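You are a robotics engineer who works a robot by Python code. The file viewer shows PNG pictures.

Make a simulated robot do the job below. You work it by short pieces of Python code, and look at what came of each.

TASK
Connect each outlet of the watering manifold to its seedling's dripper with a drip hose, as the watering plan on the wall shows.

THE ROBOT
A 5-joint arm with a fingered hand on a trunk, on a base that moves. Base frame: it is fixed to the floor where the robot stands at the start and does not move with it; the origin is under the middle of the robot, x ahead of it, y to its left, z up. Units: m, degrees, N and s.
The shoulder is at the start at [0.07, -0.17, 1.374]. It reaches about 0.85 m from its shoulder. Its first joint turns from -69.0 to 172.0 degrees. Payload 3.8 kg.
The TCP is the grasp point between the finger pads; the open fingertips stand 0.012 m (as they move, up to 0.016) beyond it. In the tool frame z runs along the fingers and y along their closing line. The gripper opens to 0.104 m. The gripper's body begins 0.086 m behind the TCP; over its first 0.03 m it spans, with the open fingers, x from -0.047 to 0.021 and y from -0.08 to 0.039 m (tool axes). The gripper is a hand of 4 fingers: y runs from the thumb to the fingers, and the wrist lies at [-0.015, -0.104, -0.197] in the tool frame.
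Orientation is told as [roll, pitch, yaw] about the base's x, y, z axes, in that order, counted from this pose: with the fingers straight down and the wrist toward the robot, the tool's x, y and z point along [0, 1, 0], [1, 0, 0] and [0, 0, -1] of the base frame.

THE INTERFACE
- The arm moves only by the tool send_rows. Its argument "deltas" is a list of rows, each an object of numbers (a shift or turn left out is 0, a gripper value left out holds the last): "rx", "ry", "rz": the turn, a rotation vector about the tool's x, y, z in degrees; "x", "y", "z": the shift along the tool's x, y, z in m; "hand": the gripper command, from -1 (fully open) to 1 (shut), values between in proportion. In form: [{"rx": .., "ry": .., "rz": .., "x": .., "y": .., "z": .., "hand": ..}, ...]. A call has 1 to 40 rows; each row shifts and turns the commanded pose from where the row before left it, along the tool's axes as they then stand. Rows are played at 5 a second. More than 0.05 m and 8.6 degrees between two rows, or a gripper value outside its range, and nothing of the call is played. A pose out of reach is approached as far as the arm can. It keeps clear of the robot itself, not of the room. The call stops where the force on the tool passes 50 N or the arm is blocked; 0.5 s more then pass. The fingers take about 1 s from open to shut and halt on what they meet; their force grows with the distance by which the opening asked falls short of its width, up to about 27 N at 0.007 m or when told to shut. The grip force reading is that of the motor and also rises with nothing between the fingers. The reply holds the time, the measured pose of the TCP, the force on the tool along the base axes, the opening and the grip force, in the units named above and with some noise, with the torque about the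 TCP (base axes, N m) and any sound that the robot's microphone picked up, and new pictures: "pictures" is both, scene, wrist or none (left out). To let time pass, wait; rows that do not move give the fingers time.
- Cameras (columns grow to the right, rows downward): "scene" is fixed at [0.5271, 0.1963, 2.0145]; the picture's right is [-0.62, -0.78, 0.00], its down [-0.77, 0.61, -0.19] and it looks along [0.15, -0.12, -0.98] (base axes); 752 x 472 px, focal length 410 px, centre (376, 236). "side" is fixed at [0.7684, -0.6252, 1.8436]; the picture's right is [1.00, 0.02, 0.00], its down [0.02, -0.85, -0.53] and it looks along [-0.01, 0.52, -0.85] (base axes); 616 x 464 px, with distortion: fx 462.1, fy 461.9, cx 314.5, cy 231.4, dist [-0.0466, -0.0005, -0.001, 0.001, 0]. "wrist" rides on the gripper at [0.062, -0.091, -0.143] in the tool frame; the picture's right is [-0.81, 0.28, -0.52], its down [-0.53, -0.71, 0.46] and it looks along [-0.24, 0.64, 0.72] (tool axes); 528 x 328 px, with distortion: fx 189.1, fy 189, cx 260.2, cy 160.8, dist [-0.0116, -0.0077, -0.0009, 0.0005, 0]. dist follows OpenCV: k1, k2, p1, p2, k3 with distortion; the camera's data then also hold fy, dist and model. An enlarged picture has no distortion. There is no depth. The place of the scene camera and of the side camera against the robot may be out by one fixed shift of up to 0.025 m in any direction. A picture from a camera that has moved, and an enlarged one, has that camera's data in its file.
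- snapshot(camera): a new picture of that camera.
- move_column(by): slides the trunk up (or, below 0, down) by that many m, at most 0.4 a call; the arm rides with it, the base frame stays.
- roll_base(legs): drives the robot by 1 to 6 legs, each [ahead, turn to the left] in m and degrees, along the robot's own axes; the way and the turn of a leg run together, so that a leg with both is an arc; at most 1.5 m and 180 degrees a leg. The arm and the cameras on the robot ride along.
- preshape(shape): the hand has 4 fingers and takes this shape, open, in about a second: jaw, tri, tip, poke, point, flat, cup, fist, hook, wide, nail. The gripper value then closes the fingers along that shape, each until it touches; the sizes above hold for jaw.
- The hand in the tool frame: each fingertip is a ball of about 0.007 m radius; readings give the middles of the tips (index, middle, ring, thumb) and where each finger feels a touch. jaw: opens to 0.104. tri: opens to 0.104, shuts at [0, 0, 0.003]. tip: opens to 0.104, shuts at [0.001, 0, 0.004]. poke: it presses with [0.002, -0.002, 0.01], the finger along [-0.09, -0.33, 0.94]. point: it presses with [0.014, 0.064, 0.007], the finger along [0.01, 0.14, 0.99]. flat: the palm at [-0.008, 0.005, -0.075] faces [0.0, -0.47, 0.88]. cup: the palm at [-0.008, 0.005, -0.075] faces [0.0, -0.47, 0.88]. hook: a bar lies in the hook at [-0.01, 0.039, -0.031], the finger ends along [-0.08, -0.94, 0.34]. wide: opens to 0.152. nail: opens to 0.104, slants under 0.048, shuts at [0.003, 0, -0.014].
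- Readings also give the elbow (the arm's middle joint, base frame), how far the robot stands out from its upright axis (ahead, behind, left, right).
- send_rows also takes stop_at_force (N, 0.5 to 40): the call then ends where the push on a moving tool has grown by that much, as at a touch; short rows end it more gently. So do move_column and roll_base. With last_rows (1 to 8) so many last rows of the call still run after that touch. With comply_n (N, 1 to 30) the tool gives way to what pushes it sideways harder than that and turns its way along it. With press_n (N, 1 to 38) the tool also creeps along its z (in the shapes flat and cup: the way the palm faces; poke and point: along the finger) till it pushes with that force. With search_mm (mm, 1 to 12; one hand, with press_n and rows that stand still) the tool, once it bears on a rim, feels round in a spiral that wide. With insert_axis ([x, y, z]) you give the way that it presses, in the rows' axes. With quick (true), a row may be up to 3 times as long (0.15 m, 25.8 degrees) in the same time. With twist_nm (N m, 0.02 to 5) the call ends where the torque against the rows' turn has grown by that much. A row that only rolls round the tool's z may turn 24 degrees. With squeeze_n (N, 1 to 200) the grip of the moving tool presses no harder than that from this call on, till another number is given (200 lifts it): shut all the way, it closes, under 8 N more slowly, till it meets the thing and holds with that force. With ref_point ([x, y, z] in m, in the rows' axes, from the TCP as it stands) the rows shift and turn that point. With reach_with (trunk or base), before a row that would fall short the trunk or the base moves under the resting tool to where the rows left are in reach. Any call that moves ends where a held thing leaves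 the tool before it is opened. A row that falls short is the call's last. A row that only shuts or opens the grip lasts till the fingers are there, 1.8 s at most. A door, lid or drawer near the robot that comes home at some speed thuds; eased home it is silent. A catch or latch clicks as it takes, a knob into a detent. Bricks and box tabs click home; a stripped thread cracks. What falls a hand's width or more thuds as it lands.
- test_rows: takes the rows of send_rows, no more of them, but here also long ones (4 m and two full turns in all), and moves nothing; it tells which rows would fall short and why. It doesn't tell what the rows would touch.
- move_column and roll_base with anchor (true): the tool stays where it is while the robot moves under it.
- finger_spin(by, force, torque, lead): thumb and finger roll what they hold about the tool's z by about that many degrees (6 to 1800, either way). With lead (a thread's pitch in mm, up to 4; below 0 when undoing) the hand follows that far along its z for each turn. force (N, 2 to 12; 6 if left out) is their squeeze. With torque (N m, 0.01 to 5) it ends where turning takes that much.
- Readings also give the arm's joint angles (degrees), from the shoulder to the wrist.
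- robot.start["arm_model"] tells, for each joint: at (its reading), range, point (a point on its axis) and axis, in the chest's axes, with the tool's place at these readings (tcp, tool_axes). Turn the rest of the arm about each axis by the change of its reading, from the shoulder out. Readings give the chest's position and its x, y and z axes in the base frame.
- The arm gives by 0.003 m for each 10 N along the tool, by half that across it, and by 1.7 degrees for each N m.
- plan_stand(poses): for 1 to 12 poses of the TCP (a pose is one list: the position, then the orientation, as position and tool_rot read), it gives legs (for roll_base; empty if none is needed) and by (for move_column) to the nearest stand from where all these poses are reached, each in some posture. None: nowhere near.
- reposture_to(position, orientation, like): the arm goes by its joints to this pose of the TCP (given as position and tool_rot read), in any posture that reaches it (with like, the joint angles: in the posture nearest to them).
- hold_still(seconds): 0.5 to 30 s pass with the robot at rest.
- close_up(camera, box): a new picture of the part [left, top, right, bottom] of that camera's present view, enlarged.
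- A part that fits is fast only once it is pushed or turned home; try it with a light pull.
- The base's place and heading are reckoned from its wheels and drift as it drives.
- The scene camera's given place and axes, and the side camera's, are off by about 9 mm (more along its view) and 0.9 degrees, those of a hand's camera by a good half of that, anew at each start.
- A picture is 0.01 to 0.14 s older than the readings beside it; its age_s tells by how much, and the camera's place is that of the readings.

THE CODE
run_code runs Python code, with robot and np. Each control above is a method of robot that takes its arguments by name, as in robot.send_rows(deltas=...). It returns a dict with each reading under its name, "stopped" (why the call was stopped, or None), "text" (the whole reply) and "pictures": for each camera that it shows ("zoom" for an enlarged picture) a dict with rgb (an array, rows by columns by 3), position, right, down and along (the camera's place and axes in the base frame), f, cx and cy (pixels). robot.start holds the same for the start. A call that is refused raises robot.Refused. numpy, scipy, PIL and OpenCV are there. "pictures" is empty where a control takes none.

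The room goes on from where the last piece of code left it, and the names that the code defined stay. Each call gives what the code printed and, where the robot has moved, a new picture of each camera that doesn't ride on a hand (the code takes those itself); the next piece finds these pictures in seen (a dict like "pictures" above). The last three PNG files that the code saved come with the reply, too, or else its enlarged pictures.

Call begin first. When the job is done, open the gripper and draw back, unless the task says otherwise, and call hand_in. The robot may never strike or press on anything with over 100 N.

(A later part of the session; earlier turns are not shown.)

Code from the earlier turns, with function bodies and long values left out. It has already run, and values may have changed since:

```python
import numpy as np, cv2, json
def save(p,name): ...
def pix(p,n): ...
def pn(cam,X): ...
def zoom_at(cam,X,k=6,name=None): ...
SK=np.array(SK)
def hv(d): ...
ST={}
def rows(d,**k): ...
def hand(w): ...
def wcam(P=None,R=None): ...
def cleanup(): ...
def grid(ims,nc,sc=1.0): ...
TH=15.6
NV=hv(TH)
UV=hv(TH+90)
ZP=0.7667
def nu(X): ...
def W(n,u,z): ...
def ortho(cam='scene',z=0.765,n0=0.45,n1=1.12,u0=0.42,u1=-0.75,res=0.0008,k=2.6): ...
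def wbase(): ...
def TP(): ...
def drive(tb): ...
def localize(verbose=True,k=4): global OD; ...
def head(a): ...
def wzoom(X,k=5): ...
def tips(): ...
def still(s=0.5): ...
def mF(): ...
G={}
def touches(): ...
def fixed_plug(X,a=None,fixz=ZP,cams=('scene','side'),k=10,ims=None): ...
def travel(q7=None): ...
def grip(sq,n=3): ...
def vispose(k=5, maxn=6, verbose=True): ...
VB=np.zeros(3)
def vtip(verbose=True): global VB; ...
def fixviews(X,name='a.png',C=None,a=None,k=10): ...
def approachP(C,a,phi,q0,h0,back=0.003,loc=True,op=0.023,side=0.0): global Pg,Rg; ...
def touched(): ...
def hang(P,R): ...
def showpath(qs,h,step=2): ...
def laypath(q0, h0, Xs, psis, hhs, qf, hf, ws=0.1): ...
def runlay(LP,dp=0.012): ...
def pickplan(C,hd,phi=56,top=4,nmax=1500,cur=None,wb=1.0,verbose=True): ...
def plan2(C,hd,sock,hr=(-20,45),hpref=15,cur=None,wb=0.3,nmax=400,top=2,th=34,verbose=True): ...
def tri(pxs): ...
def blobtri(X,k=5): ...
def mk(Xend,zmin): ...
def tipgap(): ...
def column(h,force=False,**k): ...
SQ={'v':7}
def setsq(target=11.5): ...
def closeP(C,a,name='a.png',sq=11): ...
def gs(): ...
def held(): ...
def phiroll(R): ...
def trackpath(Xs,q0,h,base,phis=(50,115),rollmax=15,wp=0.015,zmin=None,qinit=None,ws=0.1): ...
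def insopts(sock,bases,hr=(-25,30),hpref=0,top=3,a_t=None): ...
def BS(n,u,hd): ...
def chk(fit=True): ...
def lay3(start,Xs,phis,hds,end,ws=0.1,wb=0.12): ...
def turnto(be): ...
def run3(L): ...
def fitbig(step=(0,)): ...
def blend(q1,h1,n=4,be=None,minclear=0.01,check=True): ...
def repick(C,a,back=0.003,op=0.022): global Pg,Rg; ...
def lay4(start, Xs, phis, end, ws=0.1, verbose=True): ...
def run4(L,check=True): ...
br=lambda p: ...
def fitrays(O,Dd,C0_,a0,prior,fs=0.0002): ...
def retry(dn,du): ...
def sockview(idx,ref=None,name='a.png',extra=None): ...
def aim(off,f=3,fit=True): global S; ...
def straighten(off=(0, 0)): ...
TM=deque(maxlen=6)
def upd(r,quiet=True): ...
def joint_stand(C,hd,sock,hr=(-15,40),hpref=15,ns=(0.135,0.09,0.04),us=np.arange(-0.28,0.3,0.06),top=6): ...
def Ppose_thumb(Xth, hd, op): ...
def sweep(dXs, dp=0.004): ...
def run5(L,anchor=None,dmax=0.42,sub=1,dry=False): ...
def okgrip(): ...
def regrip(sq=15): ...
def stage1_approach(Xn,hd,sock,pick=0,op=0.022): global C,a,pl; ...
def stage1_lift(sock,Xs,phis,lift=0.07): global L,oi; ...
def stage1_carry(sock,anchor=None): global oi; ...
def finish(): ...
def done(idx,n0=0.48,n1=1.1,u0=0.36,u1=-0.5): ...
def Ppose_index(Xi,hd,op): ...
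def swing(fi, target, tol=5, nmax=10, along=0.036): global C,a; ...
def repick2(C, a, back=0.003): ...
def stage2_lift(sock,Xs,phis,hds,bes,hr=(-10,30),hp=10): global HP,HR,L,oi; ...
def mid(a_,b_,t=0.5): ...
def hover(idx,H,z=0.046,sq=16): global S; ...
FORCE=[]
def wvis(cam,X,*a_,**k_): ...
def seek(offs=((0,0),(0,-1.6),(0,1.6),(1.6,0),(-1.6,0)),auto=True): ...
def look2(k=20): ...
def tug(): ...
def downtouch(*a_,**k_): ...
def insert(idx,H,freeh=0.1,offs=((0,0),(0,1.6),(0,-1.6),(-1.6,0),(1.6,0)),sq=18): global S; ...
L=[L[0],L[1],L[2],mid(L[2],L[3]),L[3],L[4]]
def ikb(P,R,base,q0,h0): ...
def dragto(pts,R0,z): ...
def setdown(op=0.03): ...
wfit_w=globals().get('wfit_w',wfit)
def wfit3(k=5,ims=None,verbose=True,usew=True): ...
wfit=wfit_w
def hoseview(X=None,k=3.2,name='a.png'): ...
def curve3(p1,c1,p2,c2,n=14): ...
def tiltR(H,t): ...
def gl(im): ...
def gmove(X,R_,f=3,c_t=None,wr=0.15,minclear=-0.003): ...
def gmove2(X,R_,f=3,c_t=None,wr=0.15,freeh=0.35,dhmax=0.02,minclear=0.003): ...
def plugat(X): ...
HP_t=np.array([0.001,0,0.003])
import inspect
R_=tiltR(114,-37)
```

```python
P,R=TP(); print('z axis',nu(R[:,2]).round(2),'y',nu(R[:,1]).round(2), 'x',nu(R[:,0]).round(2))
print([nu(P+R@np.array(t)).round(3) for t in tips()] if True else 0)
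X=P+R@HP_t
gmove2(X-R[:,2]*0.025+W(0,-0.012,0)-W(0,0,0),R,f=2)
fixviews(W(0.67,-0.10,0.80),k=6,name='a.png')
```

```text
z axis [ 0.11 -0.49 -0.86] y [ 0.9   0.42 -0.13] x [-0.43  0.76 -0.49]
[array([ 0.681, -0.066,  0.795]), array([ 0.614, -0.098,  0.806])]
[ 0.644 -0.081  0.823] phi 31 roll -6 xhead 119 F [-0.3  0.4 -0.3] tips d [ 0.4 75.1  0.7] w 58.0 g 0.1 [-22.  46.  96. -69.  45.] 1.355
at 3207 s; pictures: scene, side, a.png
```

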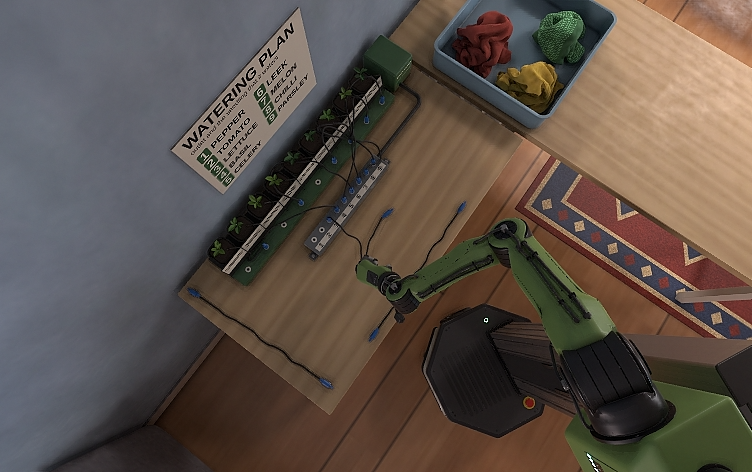

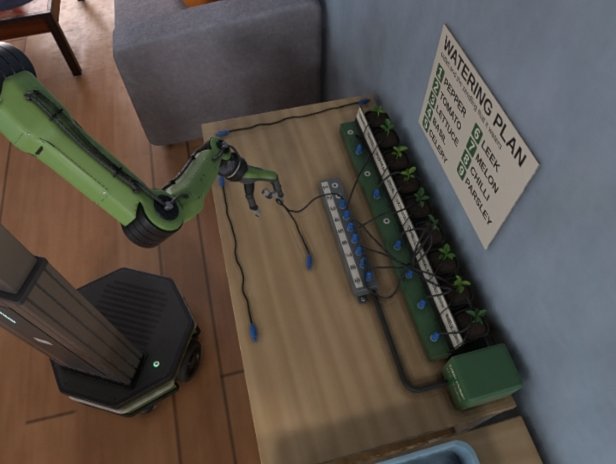

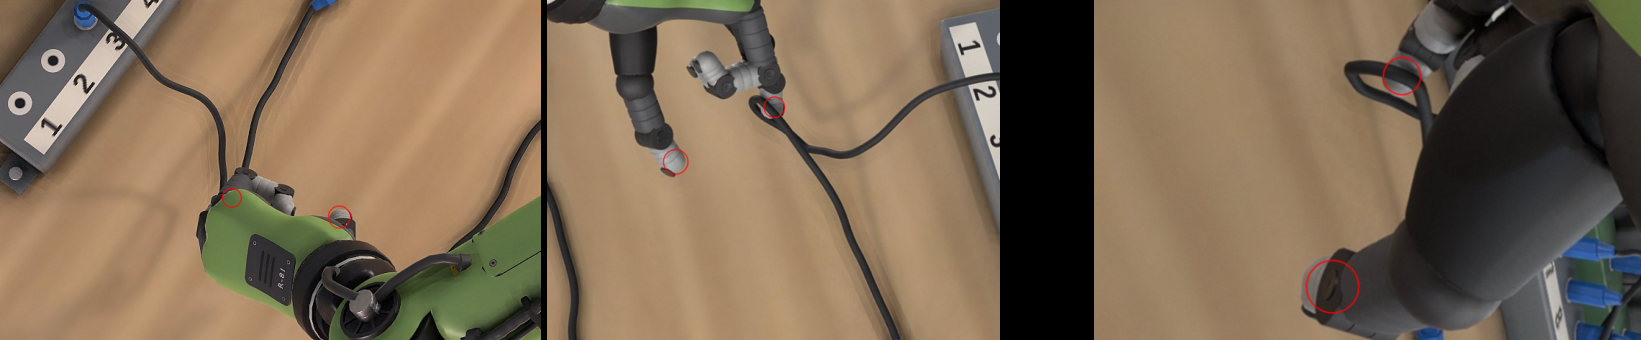

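```python
rows([{'hand':hand(0.10)},{},{}]); still(0.8)
fixviews(W(0.68,-0.08,0.80),k=6,name='a.png')
print(gs())
```

```text
tips d [  0.8 113.    1.1] w 94.3 g 0.0
at 3213 s; pictures: scene, side, a.png
```

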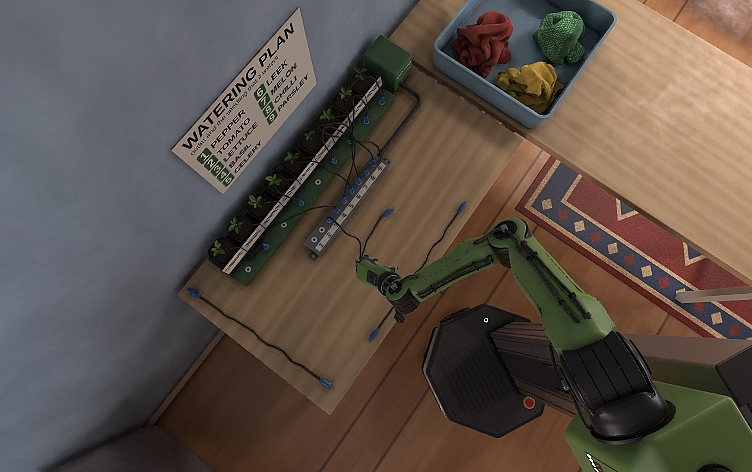

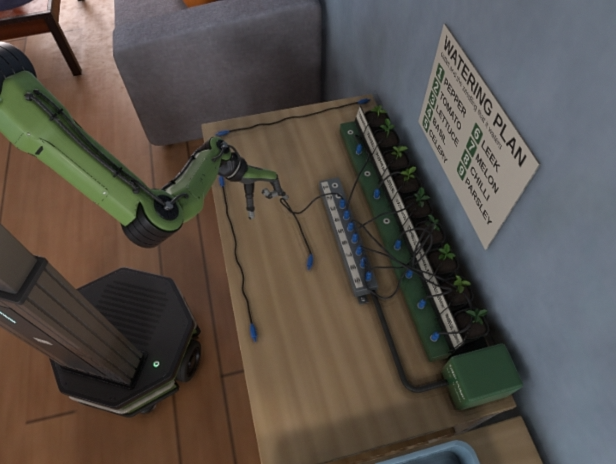

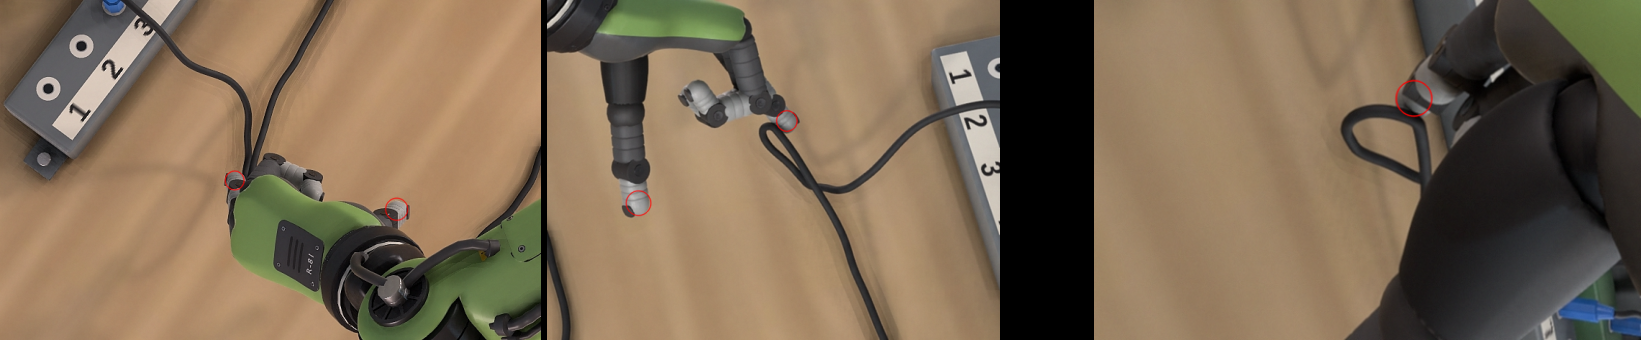

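```python
P,R=TP(); X=P+R@HP_t
gmove2(X+np.array([0,0,0.03])+NV*0.008,R,f=2)
gmove2(X+np.array([0,0,0.10])+NV*0.008,tiltR(112,-42),f=2)
rows([{'hand':hand(0.03)},{},{}]); still(0.5)
fixviews(W(0.70,-0.14,0.79),k=4,name='a.png')
im=ortho('side',z=0.765); print(type(im))
```

```text
[ 0.652 -0.081  0.852] phi 32 roll -5 xhead 118 F [ 0.1 -0.2 -0.4] tips d [  0.8 113.    1.1] w 94.3 g 0.1 [-24.  49. 100. -73.  47.] 1.358
[ 0.653 -0.081  0.926] phi 40 roll -2 xhead 113 F [ 0.1 -0.1 -0. ] tips d [  0.8 113.    1.1] w 94.3 g 0.0 [-24.  56. 111. -89.  49.] 1.357
<class 'numpy.ndarray'>
at 3224 s; pictures: scene, side, a.png
```

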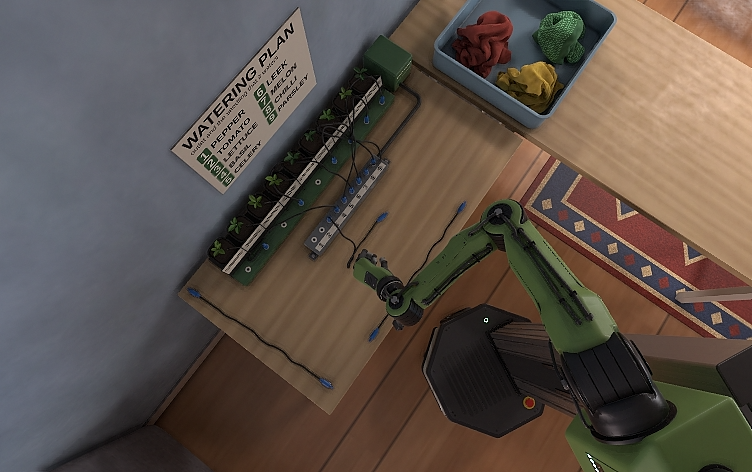

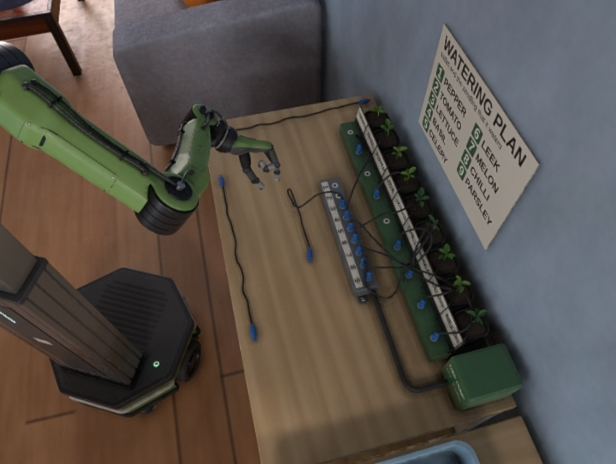

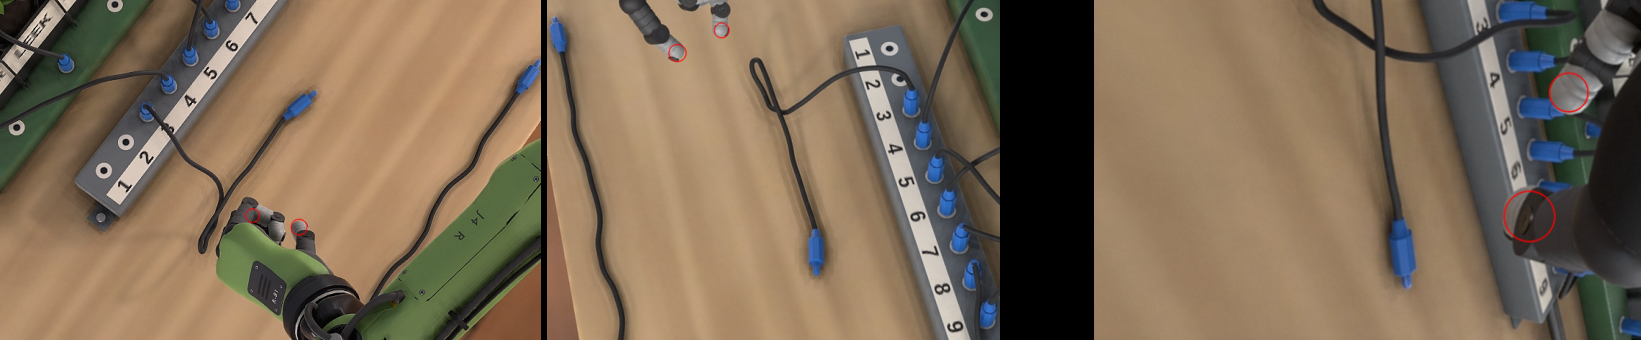

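```python
ims=[]
C,a=fixed_plug(W(0.705,-0.24,ZP),hv(TH-97),ims=ims)
save(grid([cv2.resize(i,(500,int(i.shape[0]*500/i.shape[1]))) for i in ims],2),'a.png'); cleanup()
print(nu(SK[13]))
o=joint_stand(C,head(a),13,hr=(-10,30),hpref=10,us=np.arange(-0.28,0.2,0.05))
```

```text
plug [ 0.7198 -0.221   0.7665] head -102.7 el -0.4 good 0.93 bad 0.00 ['scene', 'side']
[ 0.9439 -0.1862  0.7959]
cost 1.15 n,u 0.135 0.02 pick hd 65 h 1.31 q [-35.  47.  75. -85.  69.] | hd 39 H 9 h 1.15 q [ 18.  50.  73. -79. 122.]
cost 1.17 n,u 0.135 0.07 pick hd 61 h 1.30 q [-37.  50.  76. -81.  69.] | hd 32 H 11 h 1.11 q [ 26.  47.  73. -78. 110.]
cost 1.19 n,u 0.135 -0.03 pick hd 71 h 1.32 q [-31.  44.  70. -86.  70.] | hd 46 H 7 h 1.19 q [ 13.  51.  70. -79. 131.]
cost 1.20 n,u 0.135 -0.08 pick hd 74 h 1.32 q [-27.  43.  72. -93.  69.] | hd 46 H 9 h 1.11 q [ 19.  51.  80. -92. 125.]
cost 1.26 n,u 0.135 0.12 pick hd 60 h 1.30 q [-38.  51.  68. -73.  69.] | hd 32 H 11 h 1.19 q [ 22.  47.  59. -61. 113.]
cost 1.27 n,u 0.090 -0.03 pick hd 68 h 1.30 q [-26.  47.  68. -86.  65.] | hd 46 H 11 h 1.15 q [ 23.  51.  61. -74. 121.]
at 3224 s; pictures: a.png
```

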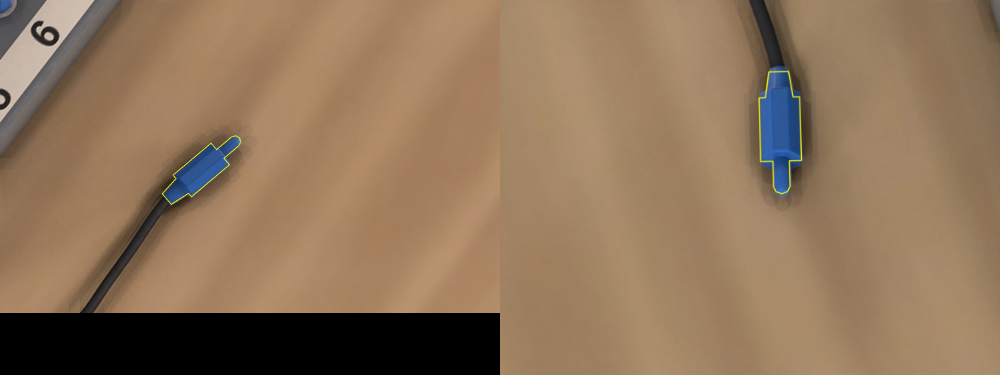

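```python
X=SK[13]+np.array([0,0,0.03])-NV*0.03
p1=zoom_at('scene',X,4); p2=zoom_at('side',X,3.2)
save(grid([gl(p1['rgb']),cv2.resize(gl(p2['rgb']),(int(616*472/464),472))],2),'a.png'); cleanup()
```

```text
at 3224 s; pictures: a.png
```

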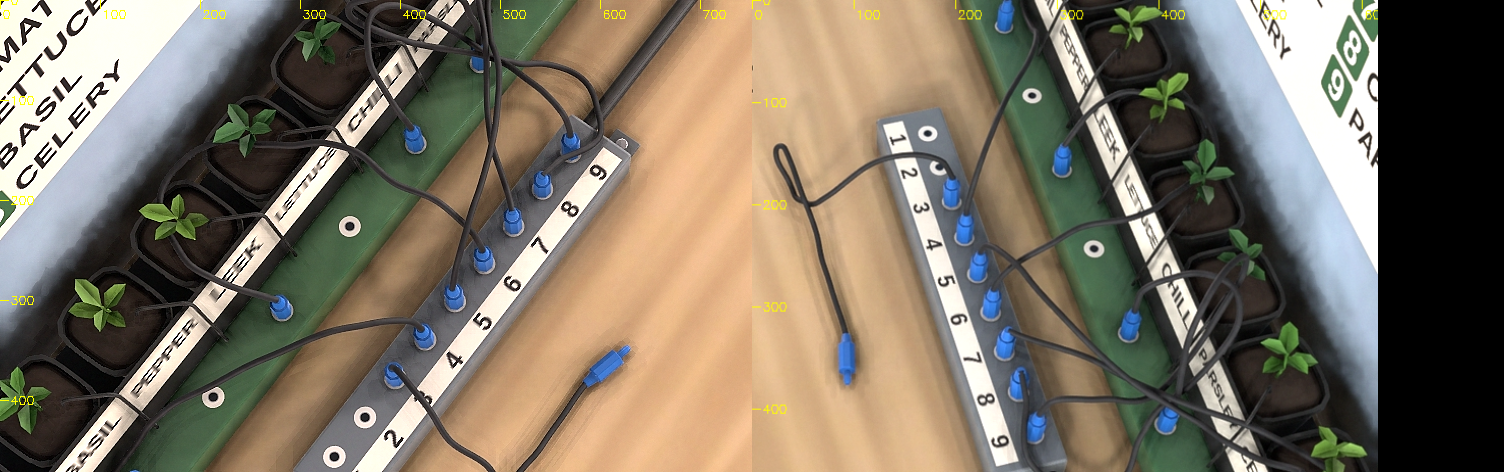

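```python
pl=o[0]
travel(); drive(pl['base']); TM.clear()
C,a=fixed_plug(C,a)
approachP(C,a,56,pl['q'],pl['h'],back=0.004,op=0.022)
fixed_plug(C,a); fixviews(C,'a.png',C,a); cleanup()
```

```text
legs [[0.0, -15.675], [0.138, 0.0], [0.0, 19.032]]
plug [ 0.7198 -0.221   0.7665] head -102.7 el -0.4 good 0.94 bad 0.00 ['scene', 'side']
pick q [-33.  48.  76. -87.  68.] h 1.300 rot err (tool) [ 0.  0. -0.] clear (np.float64(0.0062974882989037615), (np.int64(0), np.int64(0)))
look [-36.  60.  92. -63.  70.] 5
low path 0.17107513796649673 0.9500036273454372
loc 4 of 4 shift [-0.0019  0.0002 -0.0558] rms 0.29 pose fix [-0.0007  0.0001 -0.4794] [ 0.019  -0.0786  0.0002] OD [-0.0016  0.0062  2.4028]
over: err [-0.6  1.1 15.8] rot [-0.   0.3 -0.4] F [0.5 0.2 0.1]
plug [ 0.7198 -0.2209  0.7665] head -102.8 el -0.4 good 0.83 bad 0.00 ['scene', 'side']
at 3250 s; pictures: scene, side, a.png
```

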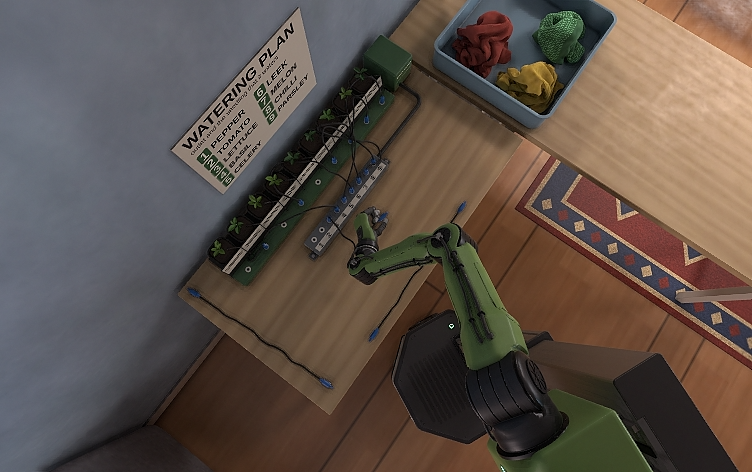

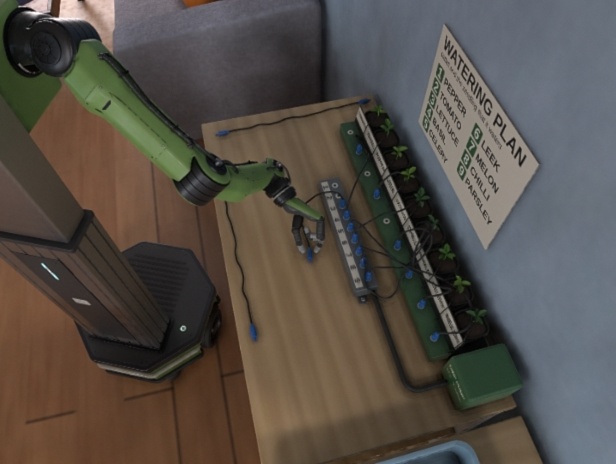

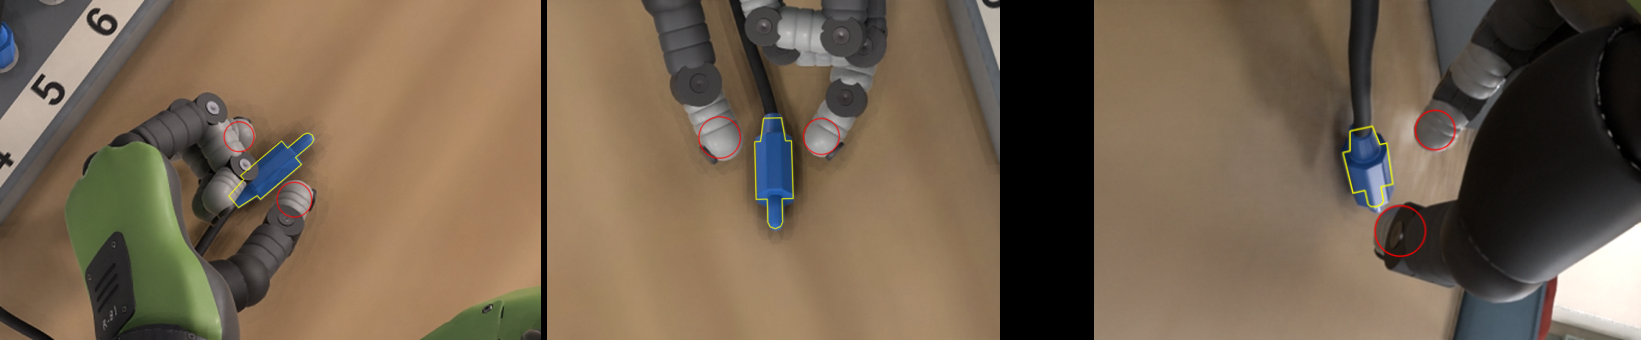

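```python
Xs=[W(0.735,-0.205,0.845),W(0.755,-0.19,0.875),W(0.785,-0.178,0.89),W(0.85,-0.172,0.895),W(0.905,-0.178,0.885)]
ok=stage2_lift(13,Xs,[38,12,-15,-30,-33],[-115,-133,-152,-163,-166],[30,34,38,42,46],hr=(0,30),hp=14); print(ok)
```

```text
down: pinch h 7.1 F [ 0.4 -0.   0.4] stop
touch [None, None, None, ([3.0, -21.7, 12.4], 'z 0.1')]
touch [([1.4, 7.0, 3.3], 'z 6.7'), None, None, ([0.1, -6.4, 3.2], 'z 7.8')]
g 3.5 F [-0.23  0.2   0.7 ]
hand c [-0.9  0.2  6. ] ay 0.020 theta -33.9 good 0.48 bad 0.00 | el -0.2 head -101 | g 3.5 delta idx 0.0 th 2.1 along -3.7
hand c [-1.2  0.3  6.5] ay 0.010 theta -33.8 good 0.46 bad 0.00 | el -0.4 head -102 | g 3.2 delta idx 0.0 th 2.1 along -4.0
squeeze asked 23.8 got 10.8 w 11.0 tips dx 1.0 dz 1.6
hand c [-1.4  0.5  6.9] ay 0.019 theta -34.4 good 0.50 bad 0.00 | el 0.2 head -101 | g 10.8 delta idx -0.1 th 1.6 along -4.5
touch [([0.9, 7.0, 2.9], 'z 12.5'), None, None, ([0.4, -5.5, 3.0], 'z 12.9')]
delta 0.8
True tips d [ 1.  22.8  1.6] w 11.0 g 10.8
hand c [-1.5  0.6  7.2] ay -0.002 theta -34.0 good 0.46 bad 0.00 | el -0.2 head -103 | g 10.9 delta idx -0.0 th 1.7 along -4.9
tips d [ 1.  22.8  1.6] w 11.0 g 10.9 [ 0.722 -0.215  0.821]
   cost 0.46 base n,u [0.136 0.021] hd 34 | H 14 h 1.09 q [ 27.  46.  77. -83. 107.] cond 0.37 clear 0.016
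   cost 0.49 base n,u [0.136 0.021] hd 38 | H 14 h 1.19 q [ 18.  47.  68. -71. 117.] cond 0.34 clear 0.016
   cost 0.52 base n,u [0.136 0.021] hd 34 | H 16 h 1.12 q [ 25.  46.  75. -78. 108.] cond 0.37 clear 0.016
[-24.  48.  77. -85.  79.] h 1.38 beta 57 X [ 0.735 -0.204  0.848] phi 38 roll 7 plug head -113 el -18 clear 0.066
[-14.  46.  80. -85.  92.] h 1.41 beta 49 X [ 0.755 -0.19   0.878] phi 17 roll 10 plug head -125 el -39 clear 0.079
[ -5.  44.  82. -85. 104.] h 1.39 beta 42 X [ 0.784 -0.178  0.893] phi -3 roll 8 plug head -138 el -58 clear 0.079
[  6.  45.  82. -84. 111.] h 1.33 beta 38 X [ 0.849 -0.172  0.897] phi -18 roll 4 plug head -146 el -74 clear 0.073
[ 17.  46.  80. -84. 110.] h 1.24 beta 36 X [ 0.903 -0.178  0.887] phi -28 roll 2 plug head -148 el -84 clear 0.060
[ 27.  46.  77. -83. 107.] h 1.14 beta 34 X [ 0.942 -0.187  0.86 ] phi -34 roll 0 plug head 6 el -90 clear 0.016
True
at 3260 s; pictures: scene, side, a.png
```

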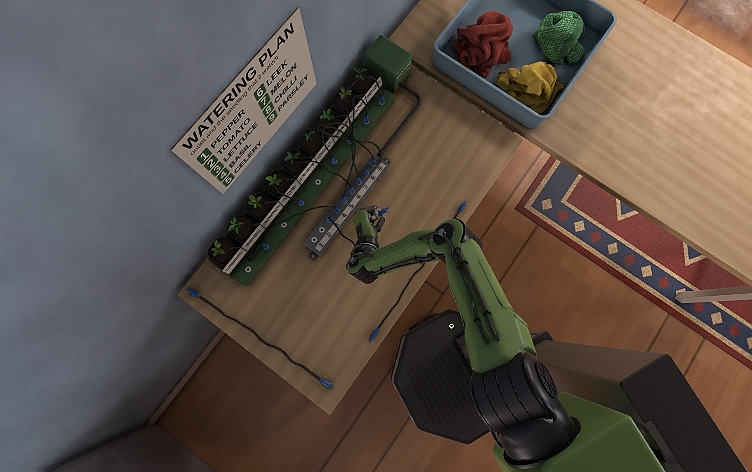

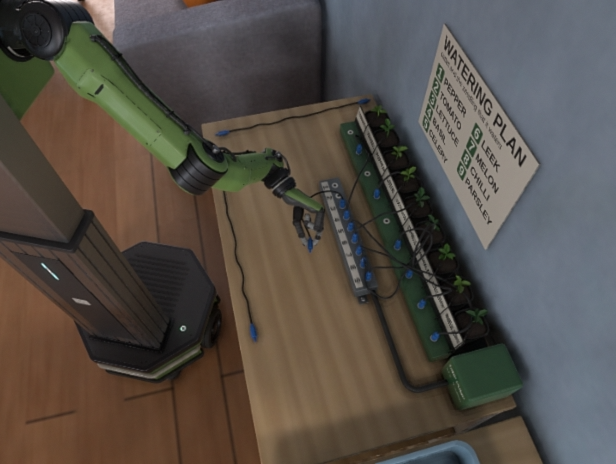

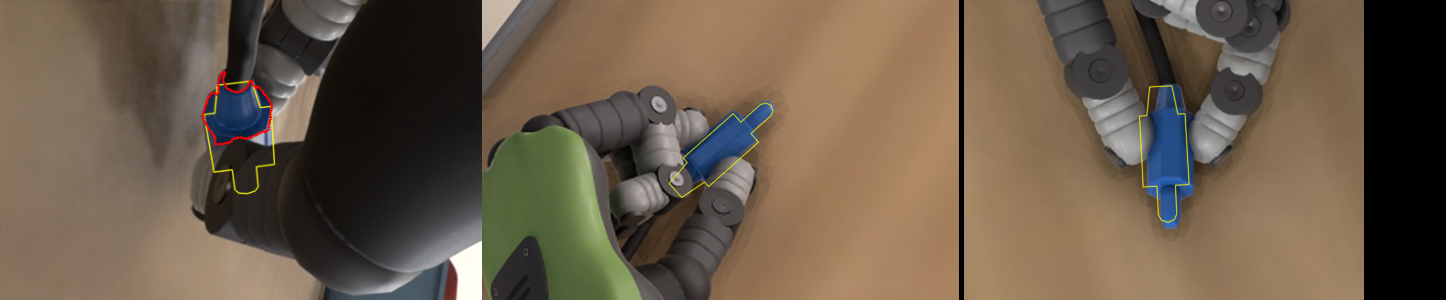

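```python
def subdiv(L,n):
    b=wbase(); cur=(ST['q'].copy(),ST['h'],b[2]-TH); out=[]
    for t in L:
        for s in np.linspace(0,1,n+1)[1:]: out.append(tuple(cur[i]+(t[i]-cur[i])*s for i in range(3)))
        cur=t
    return out
def run6(L,anchor=None,n=1,dmin=0.0205):
    for s in subdiv(L,n):
        run5([s],anchor); i,t=tips()
        if (i-t)[1]<dmin: print('CREEP'); return False
    return True
run6(L[:2],2,1); wfit(); run6(L[2:3],2,1); wfit()
hoseview(W(0.79,-0.14,0.85),3.5)
```

```text
tips d [ 1.  22.8  1.6] w 11.0 g 10.9 [ 0.735 -0.202  0.846]
tips d [ 1.  22.8  1.6] w 11.0 g 10.8 [ 0.755 -0.188  0.874]
hand c [-0.7  0.7  6.2] ay 0.032 theta -32.4 good 0.49 bad 0.00 | el -39.5 head -122 | g 10.8 delta idx 0.0 th 1.7 along -3.6
tips d [ 1.  22.8  1.6] w 10.9 g 10.4 [ 0.786 -0.176  0.89 ]
hand c [-0.9  0.6  5.9] ay 0.029 theta -33.6 good 0.47 bad 0.01 | el -58.0 head -136 | g 10.4 delta idx -0.2 th 1.5 along -3.4
at 3274 s; pictures: scene, side, a.png
```

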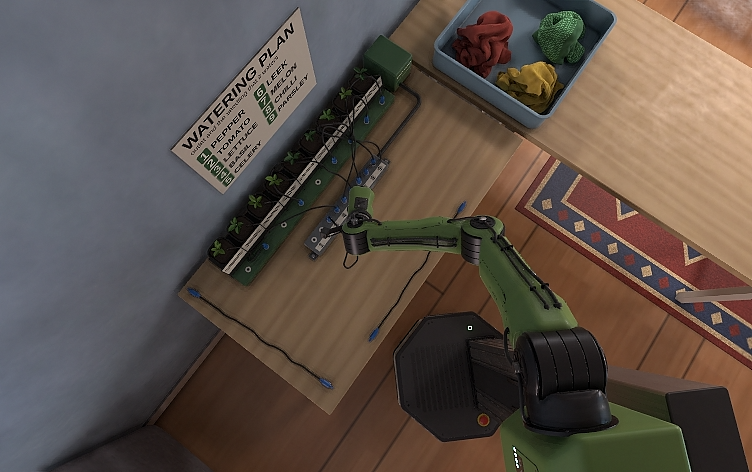

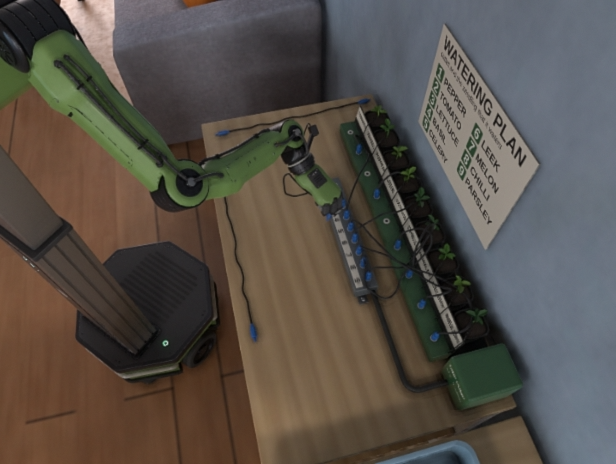

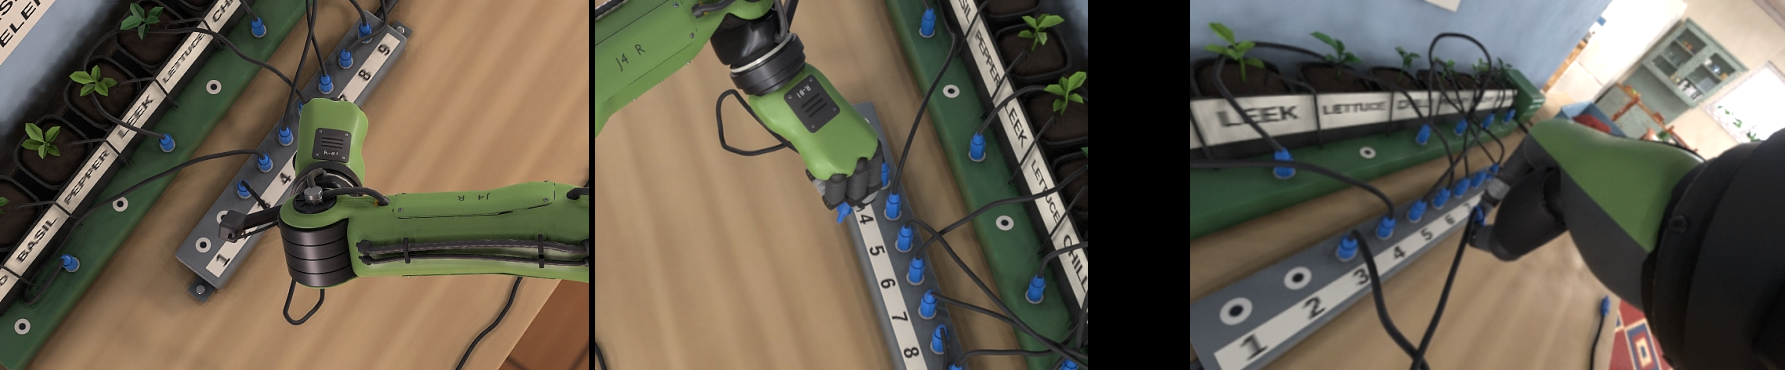

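```python
ok=run6(L[3:4],2,2); wfit()
if ok: ok=run6(L[4:5],2,3); wfit()
hoseview(W(0.85,-0.14,0.85),3.5)
print(nu(mF()))
```

```text
tips d [ 1.  22.8  1.6] w 10.9 g 10.7 [ 0.818 -0.17   0.89 ]
tips d [ 1.4 22.1  1.7] w 10.9 g 11.1 [ 0.849 -0.171  0.892]
hand c [-1.3  0.3  6. ] ay 0.011 theta -35.1 good 0.42 bad 0.01 | el -72.6 head -146 | g 11.1 delta idx -0.4 th 1.7 along -3.6
tips d [ 1.4 22.1  1.7] w 10.8 g 9.7 [ 0.869 -0.172  0.889]
tips d [ 1.4 22.1  1.7] w 10.8 g 10.5 [ 0.888 -0.175  0.886]
tips d [ 1.4 22.1  1.7] w 10.8 g 10.7 [ 0.904 -0.179  0.885]
hand c [-1.2  0.2  6.1] ay -0.000 theta -34.8 good 0.45 bad 0.00 | el -83.0 head -149 | g 10.7 delta idx -0.3 th 1.8 along -3.7
[0.7505 0.8287 0.7   ]
at 3290 s; pictures: scene, side, a.png
```

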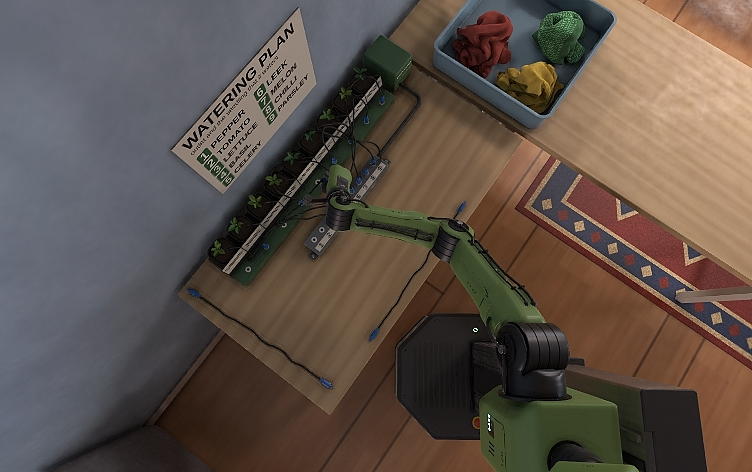

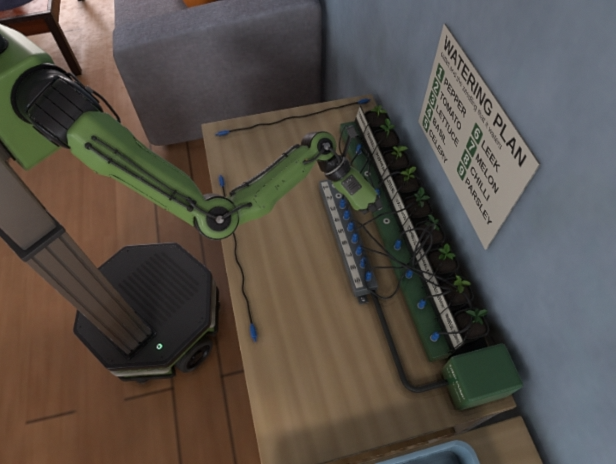

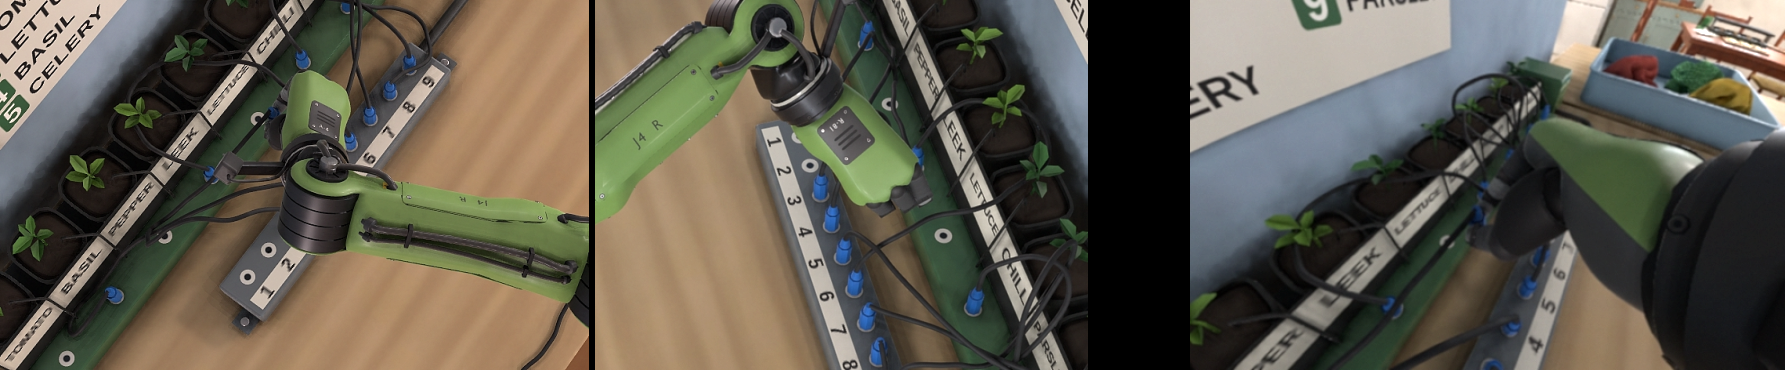

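```python
b=wbase()
oi=insopts(13,[(b[0],b[1],b[2]+d) for d in (-3,0,3)],hr=(0,30),hpref=14,top=3)[0]
ok=run6([(oi['q2'],oi['h2']+0.045,oi['base'][2]-TH)],2,3); still(); fitbig((0,-12)); localize(); ims=[]; wfit(ims=ims)
save(grid([zoom_at('scene',SK[13]+UV*0.1,3),cv2.resize(np.clip(ims[0]*1.4,0,255).astype(np.uint8),None,fx=1.4,fy=1.4)],2),'a.png'); cleanup()
```

```text
cost 0.48 base n,u [0.136 0.022] hd 33 | H 15 h 1.06 q [ 31.  46.  79. -86. 104.] cond 0.38 clear 0.016
   cost 0.48 base n,u [0.136 0.022] hd 33 | H 14 h 1.03 q [ 34.  47.  80. -90. 102.] cond 0.38 clear 0.004
   cost 0.50 base n,u [0.136 0.022] hd 36 | H 13 h 1.12 q [ 23.  47.  75. -80. 113.] cond 0.37 clear 0.017
tips d [ 1.4 22.1  1.7] w 10.8 g 10.9 [ 0.92  -0.18   0.872]
tips d [ 1.4 22.1  1.7] w 10.8 g 10.6 [ 0.932 -0.182  0.864]
tips d [ 0.7 22.   2.4] w 9.0 g 10.9 [ 0.943 -0.186  0.854]
hand c [-0.1  0.9  5.8] ay -0.038 theta -33.6 good 0.46 bad 0.00 | el -87.5 head 80 | g 10.5 delta idx -0.2 th 1.7 along -3.0
no rings
hand c [-0.   0.9  5.8] ay -0.035 theta -33.3 good 0.45 bad 0.00 | el -87.5 head 73 | g 10.5 delta idx -0.2 th 1.7 along -2.9
at 3300 s; pictures: scene, side, a.png
```

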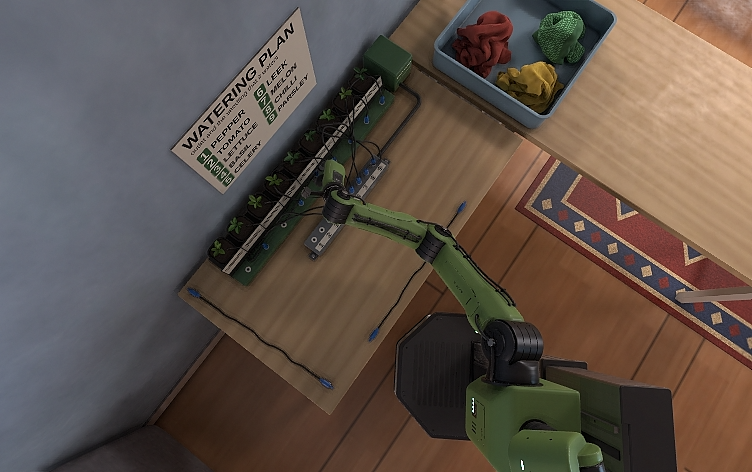

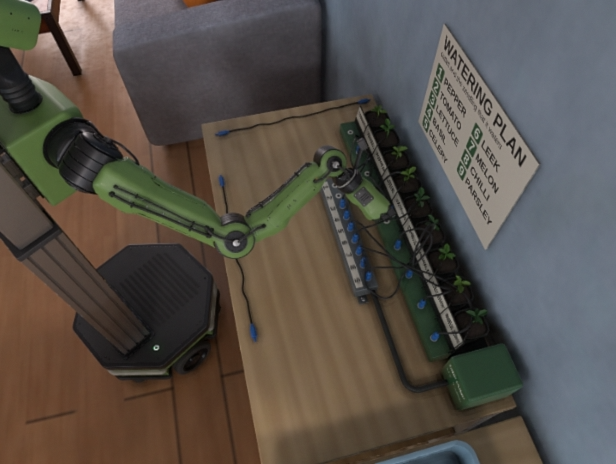

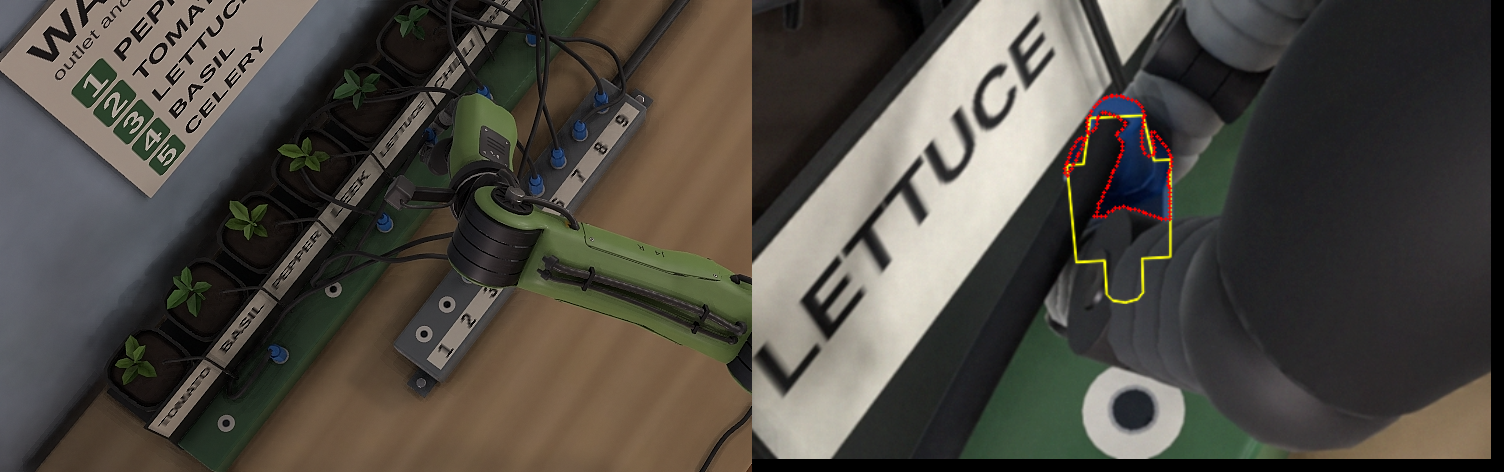

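```python
print(gs())
```

```text
tips d [ 0.7 22.   2.4] w 9.0 g 10.5
at 3300 s; pictures: none, as the robot has not moved
```

```python
FORCE[:]=[13]
S=SK[13]
print(localize()); vispose()
g0=(G['c'].copy(),G['a'].copy())
ims=[]; wfit3(ims=ims); vtip()
save(grid(ims,3),'a.png'); cleanup(); touches(); print(gs())
```

```text
loc 1 of 1 shift [ 0.0019 -0.0017 -0.1468] rms 0.0 pose fix [ 0.0007 -0.0007  0.0004] [0.0001 0.0001 0.    ] OD [0.0002 0.0048 2.256 ]
[ 0.0019 -0.0017 -0.1468  0.     -0.      0.      0.      0.      0.    ]
vis [13] dP nu [-0.  -0.1  0. ] dR [-0. -0. -0.] rms 0.00
fit3 (3) c [-0.6  1.   6.6] ay -0.059 theta -34.9 good 0.38 bad 0.00 | el -86.5 head 110
vtip lat [ 0.7 -3.4] depth -30.5 (rings)
touch [([0.8, 8.2, 4.4], 'z 92.9'), None, None, ([1.0, -5.2, 3.0], 'z 94.2')]
tips d [ 0.7 22.   2.4] w 9.0 g 10.5
at 3300 s; pictures: a.png
```

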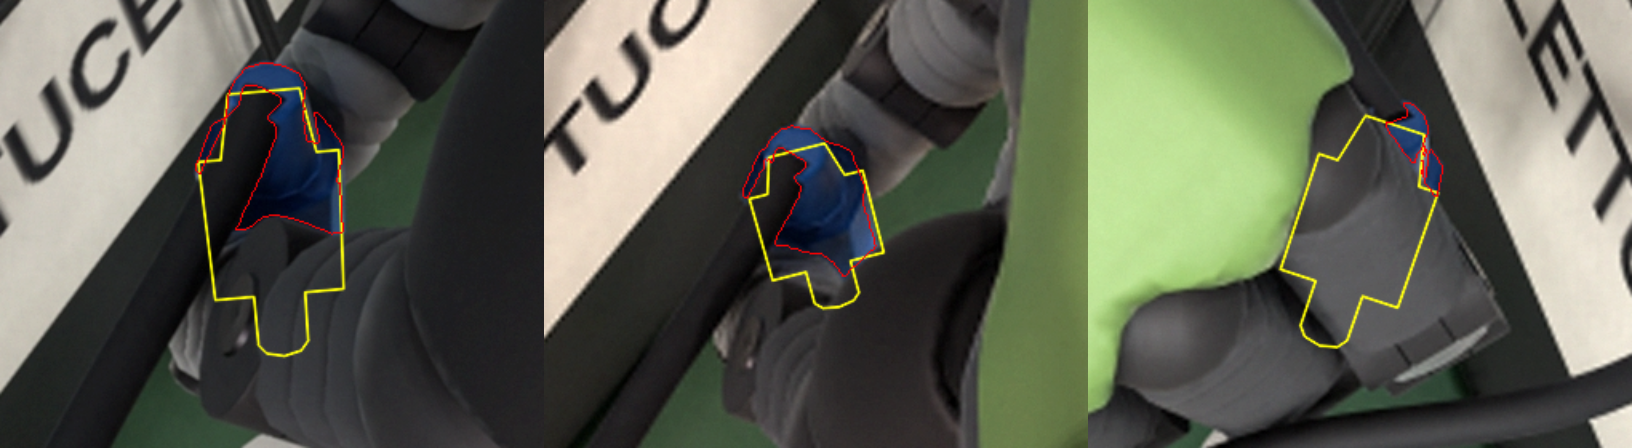

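```python
wfit=wfit_w
e=hover(13,oi['hd2'],z=0.033,sq=16)
ims=[]; wfit(ims=ims); vtip(); save(np.clip(ims[0]*1.4,0,255).astype(np.uint8),'a.png'); cleanup()
```

```text
hand c [-0.1  0.9  6.1] ay -0.041 theta -33.3 good 0.43 bad 0.00 | el -87.2 head 76 | g 10.5 delta idx -0.1 th 1.8 along -3.2
tip err [ 1.7 -0.7  0.3] tilt 0.2 H 15 q [ 30.   46.   80.3 -85.  100.1] h 1.1097 F [ 0.05  0.2  -0.36]
no rings found
hand c [-0.7  1.2  7. ] ay 0.003 theta -33.5 good 0.45 bad 0.00 | el -87.5 head -73 | g 7.2 delta idx 0.4 th 1.4 along -3.5
hand c [-1.   1.2  7.3] ay -0.006 theta -33.8 good 0.45 bad 0.00 | el -88.0 head -82 | g 7.2 delta idx 0.4 th 1.3 along -3.9
hand c [-0.9  1.1  7.3] ay -0.004 theta -33.7 good 0.46 bad 0.00 | el -87.9 head -79 | g 7.1 delta idx 0.4 th 1.3 along -3.8
vtip lat [ 1.9 -2. ] depth -32.0 (no rings)
vtip lat [-0.8  0. ] depth -32.6 (no rings)
vtip lat [-0.8  0.1] depth -32.2 (no rings)
vtip lat [1.4 0.8] depth -30.0 (no rings)
vtip lat [-1.8 -0.6] depth -30.9 (no rings)
tilt 0.26888874875749025 tips d [ 0.7 22.4  0.6] w 8.7 g 7.3
hand c [-0.8  1.   6.9] ay -0.009 theta -34.7 good 0.45 bad 0.00 | el -89.3 head 177 | g 7.3 delta idx 0.3 th 1.3 along -3.4
vtip lat [0.8 0.2] depth -30.9 (no rings)
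at 3309 s; pictures: scene, side, a.png
```

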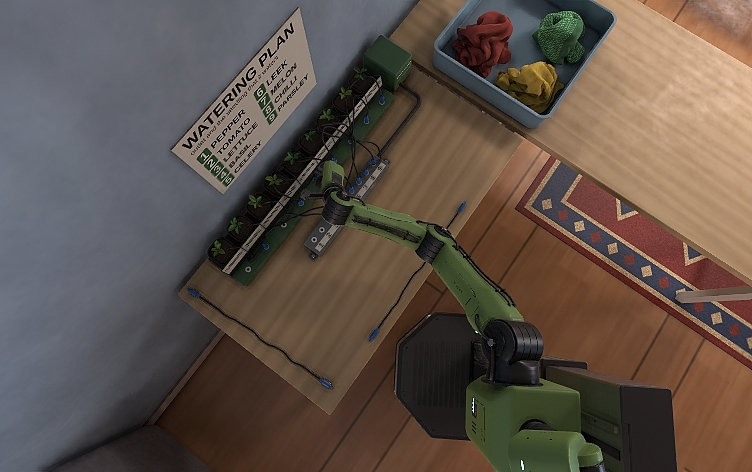

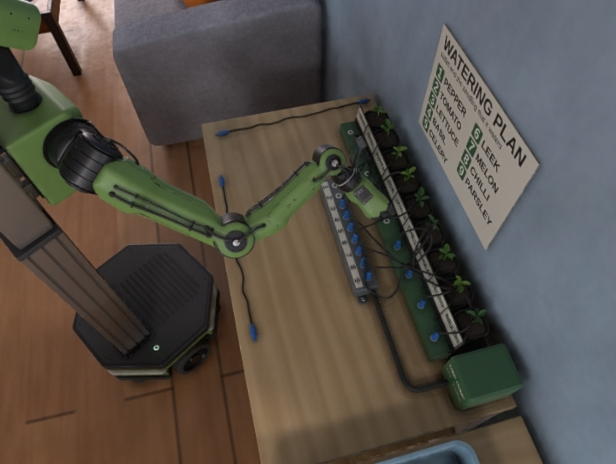

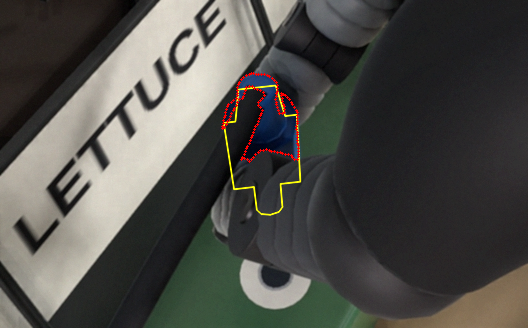

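```python
SQ['v']=20; grip(20,2); still(); print(gs())
wfit(); vtip()
def ringcheck(idx,k=8):
    P,R=TP(); cam,p=wzoom(SK[idx],k); im=np.clip(p['rgb']*1.4,0,255).astype(np.uint8).copy()
    c=wcam(P+VB,R)
    for rad in (0.004,0.008):
        X=SK[idx]+rad*np.c_[np.cos(np.linspace(0,2*np.pi,40)),np.sin(np.linspace(0,2*np.pi,40)),np.zeros(40)]
        uv=pix(p,pn(c,X)); cv2.polylines(im,[np.round(uv*16).astype(np.int32)],True,(255,0,0),1,cv2.LINE_AA,4)
    return im
save(cv2.resize(ringcheck(13),None,fx=2,fy=2),'a.png'); cleanup()
```

```text
tips d [ 2.2 22.5  0.9] w 7.6 g 9.4
hand c [-0.8  0.9  7.4] ay 0.003 theta -34.5 good 0.45 bad 0.00 | el -89.3 head -123 | g 9.4 delta idx -0.8 th 1.6 along -4.2
vtip lat [1.2 0.1] depth -30.4 (no rings)
at 3310 s; pictures: scene, side, a.png
```

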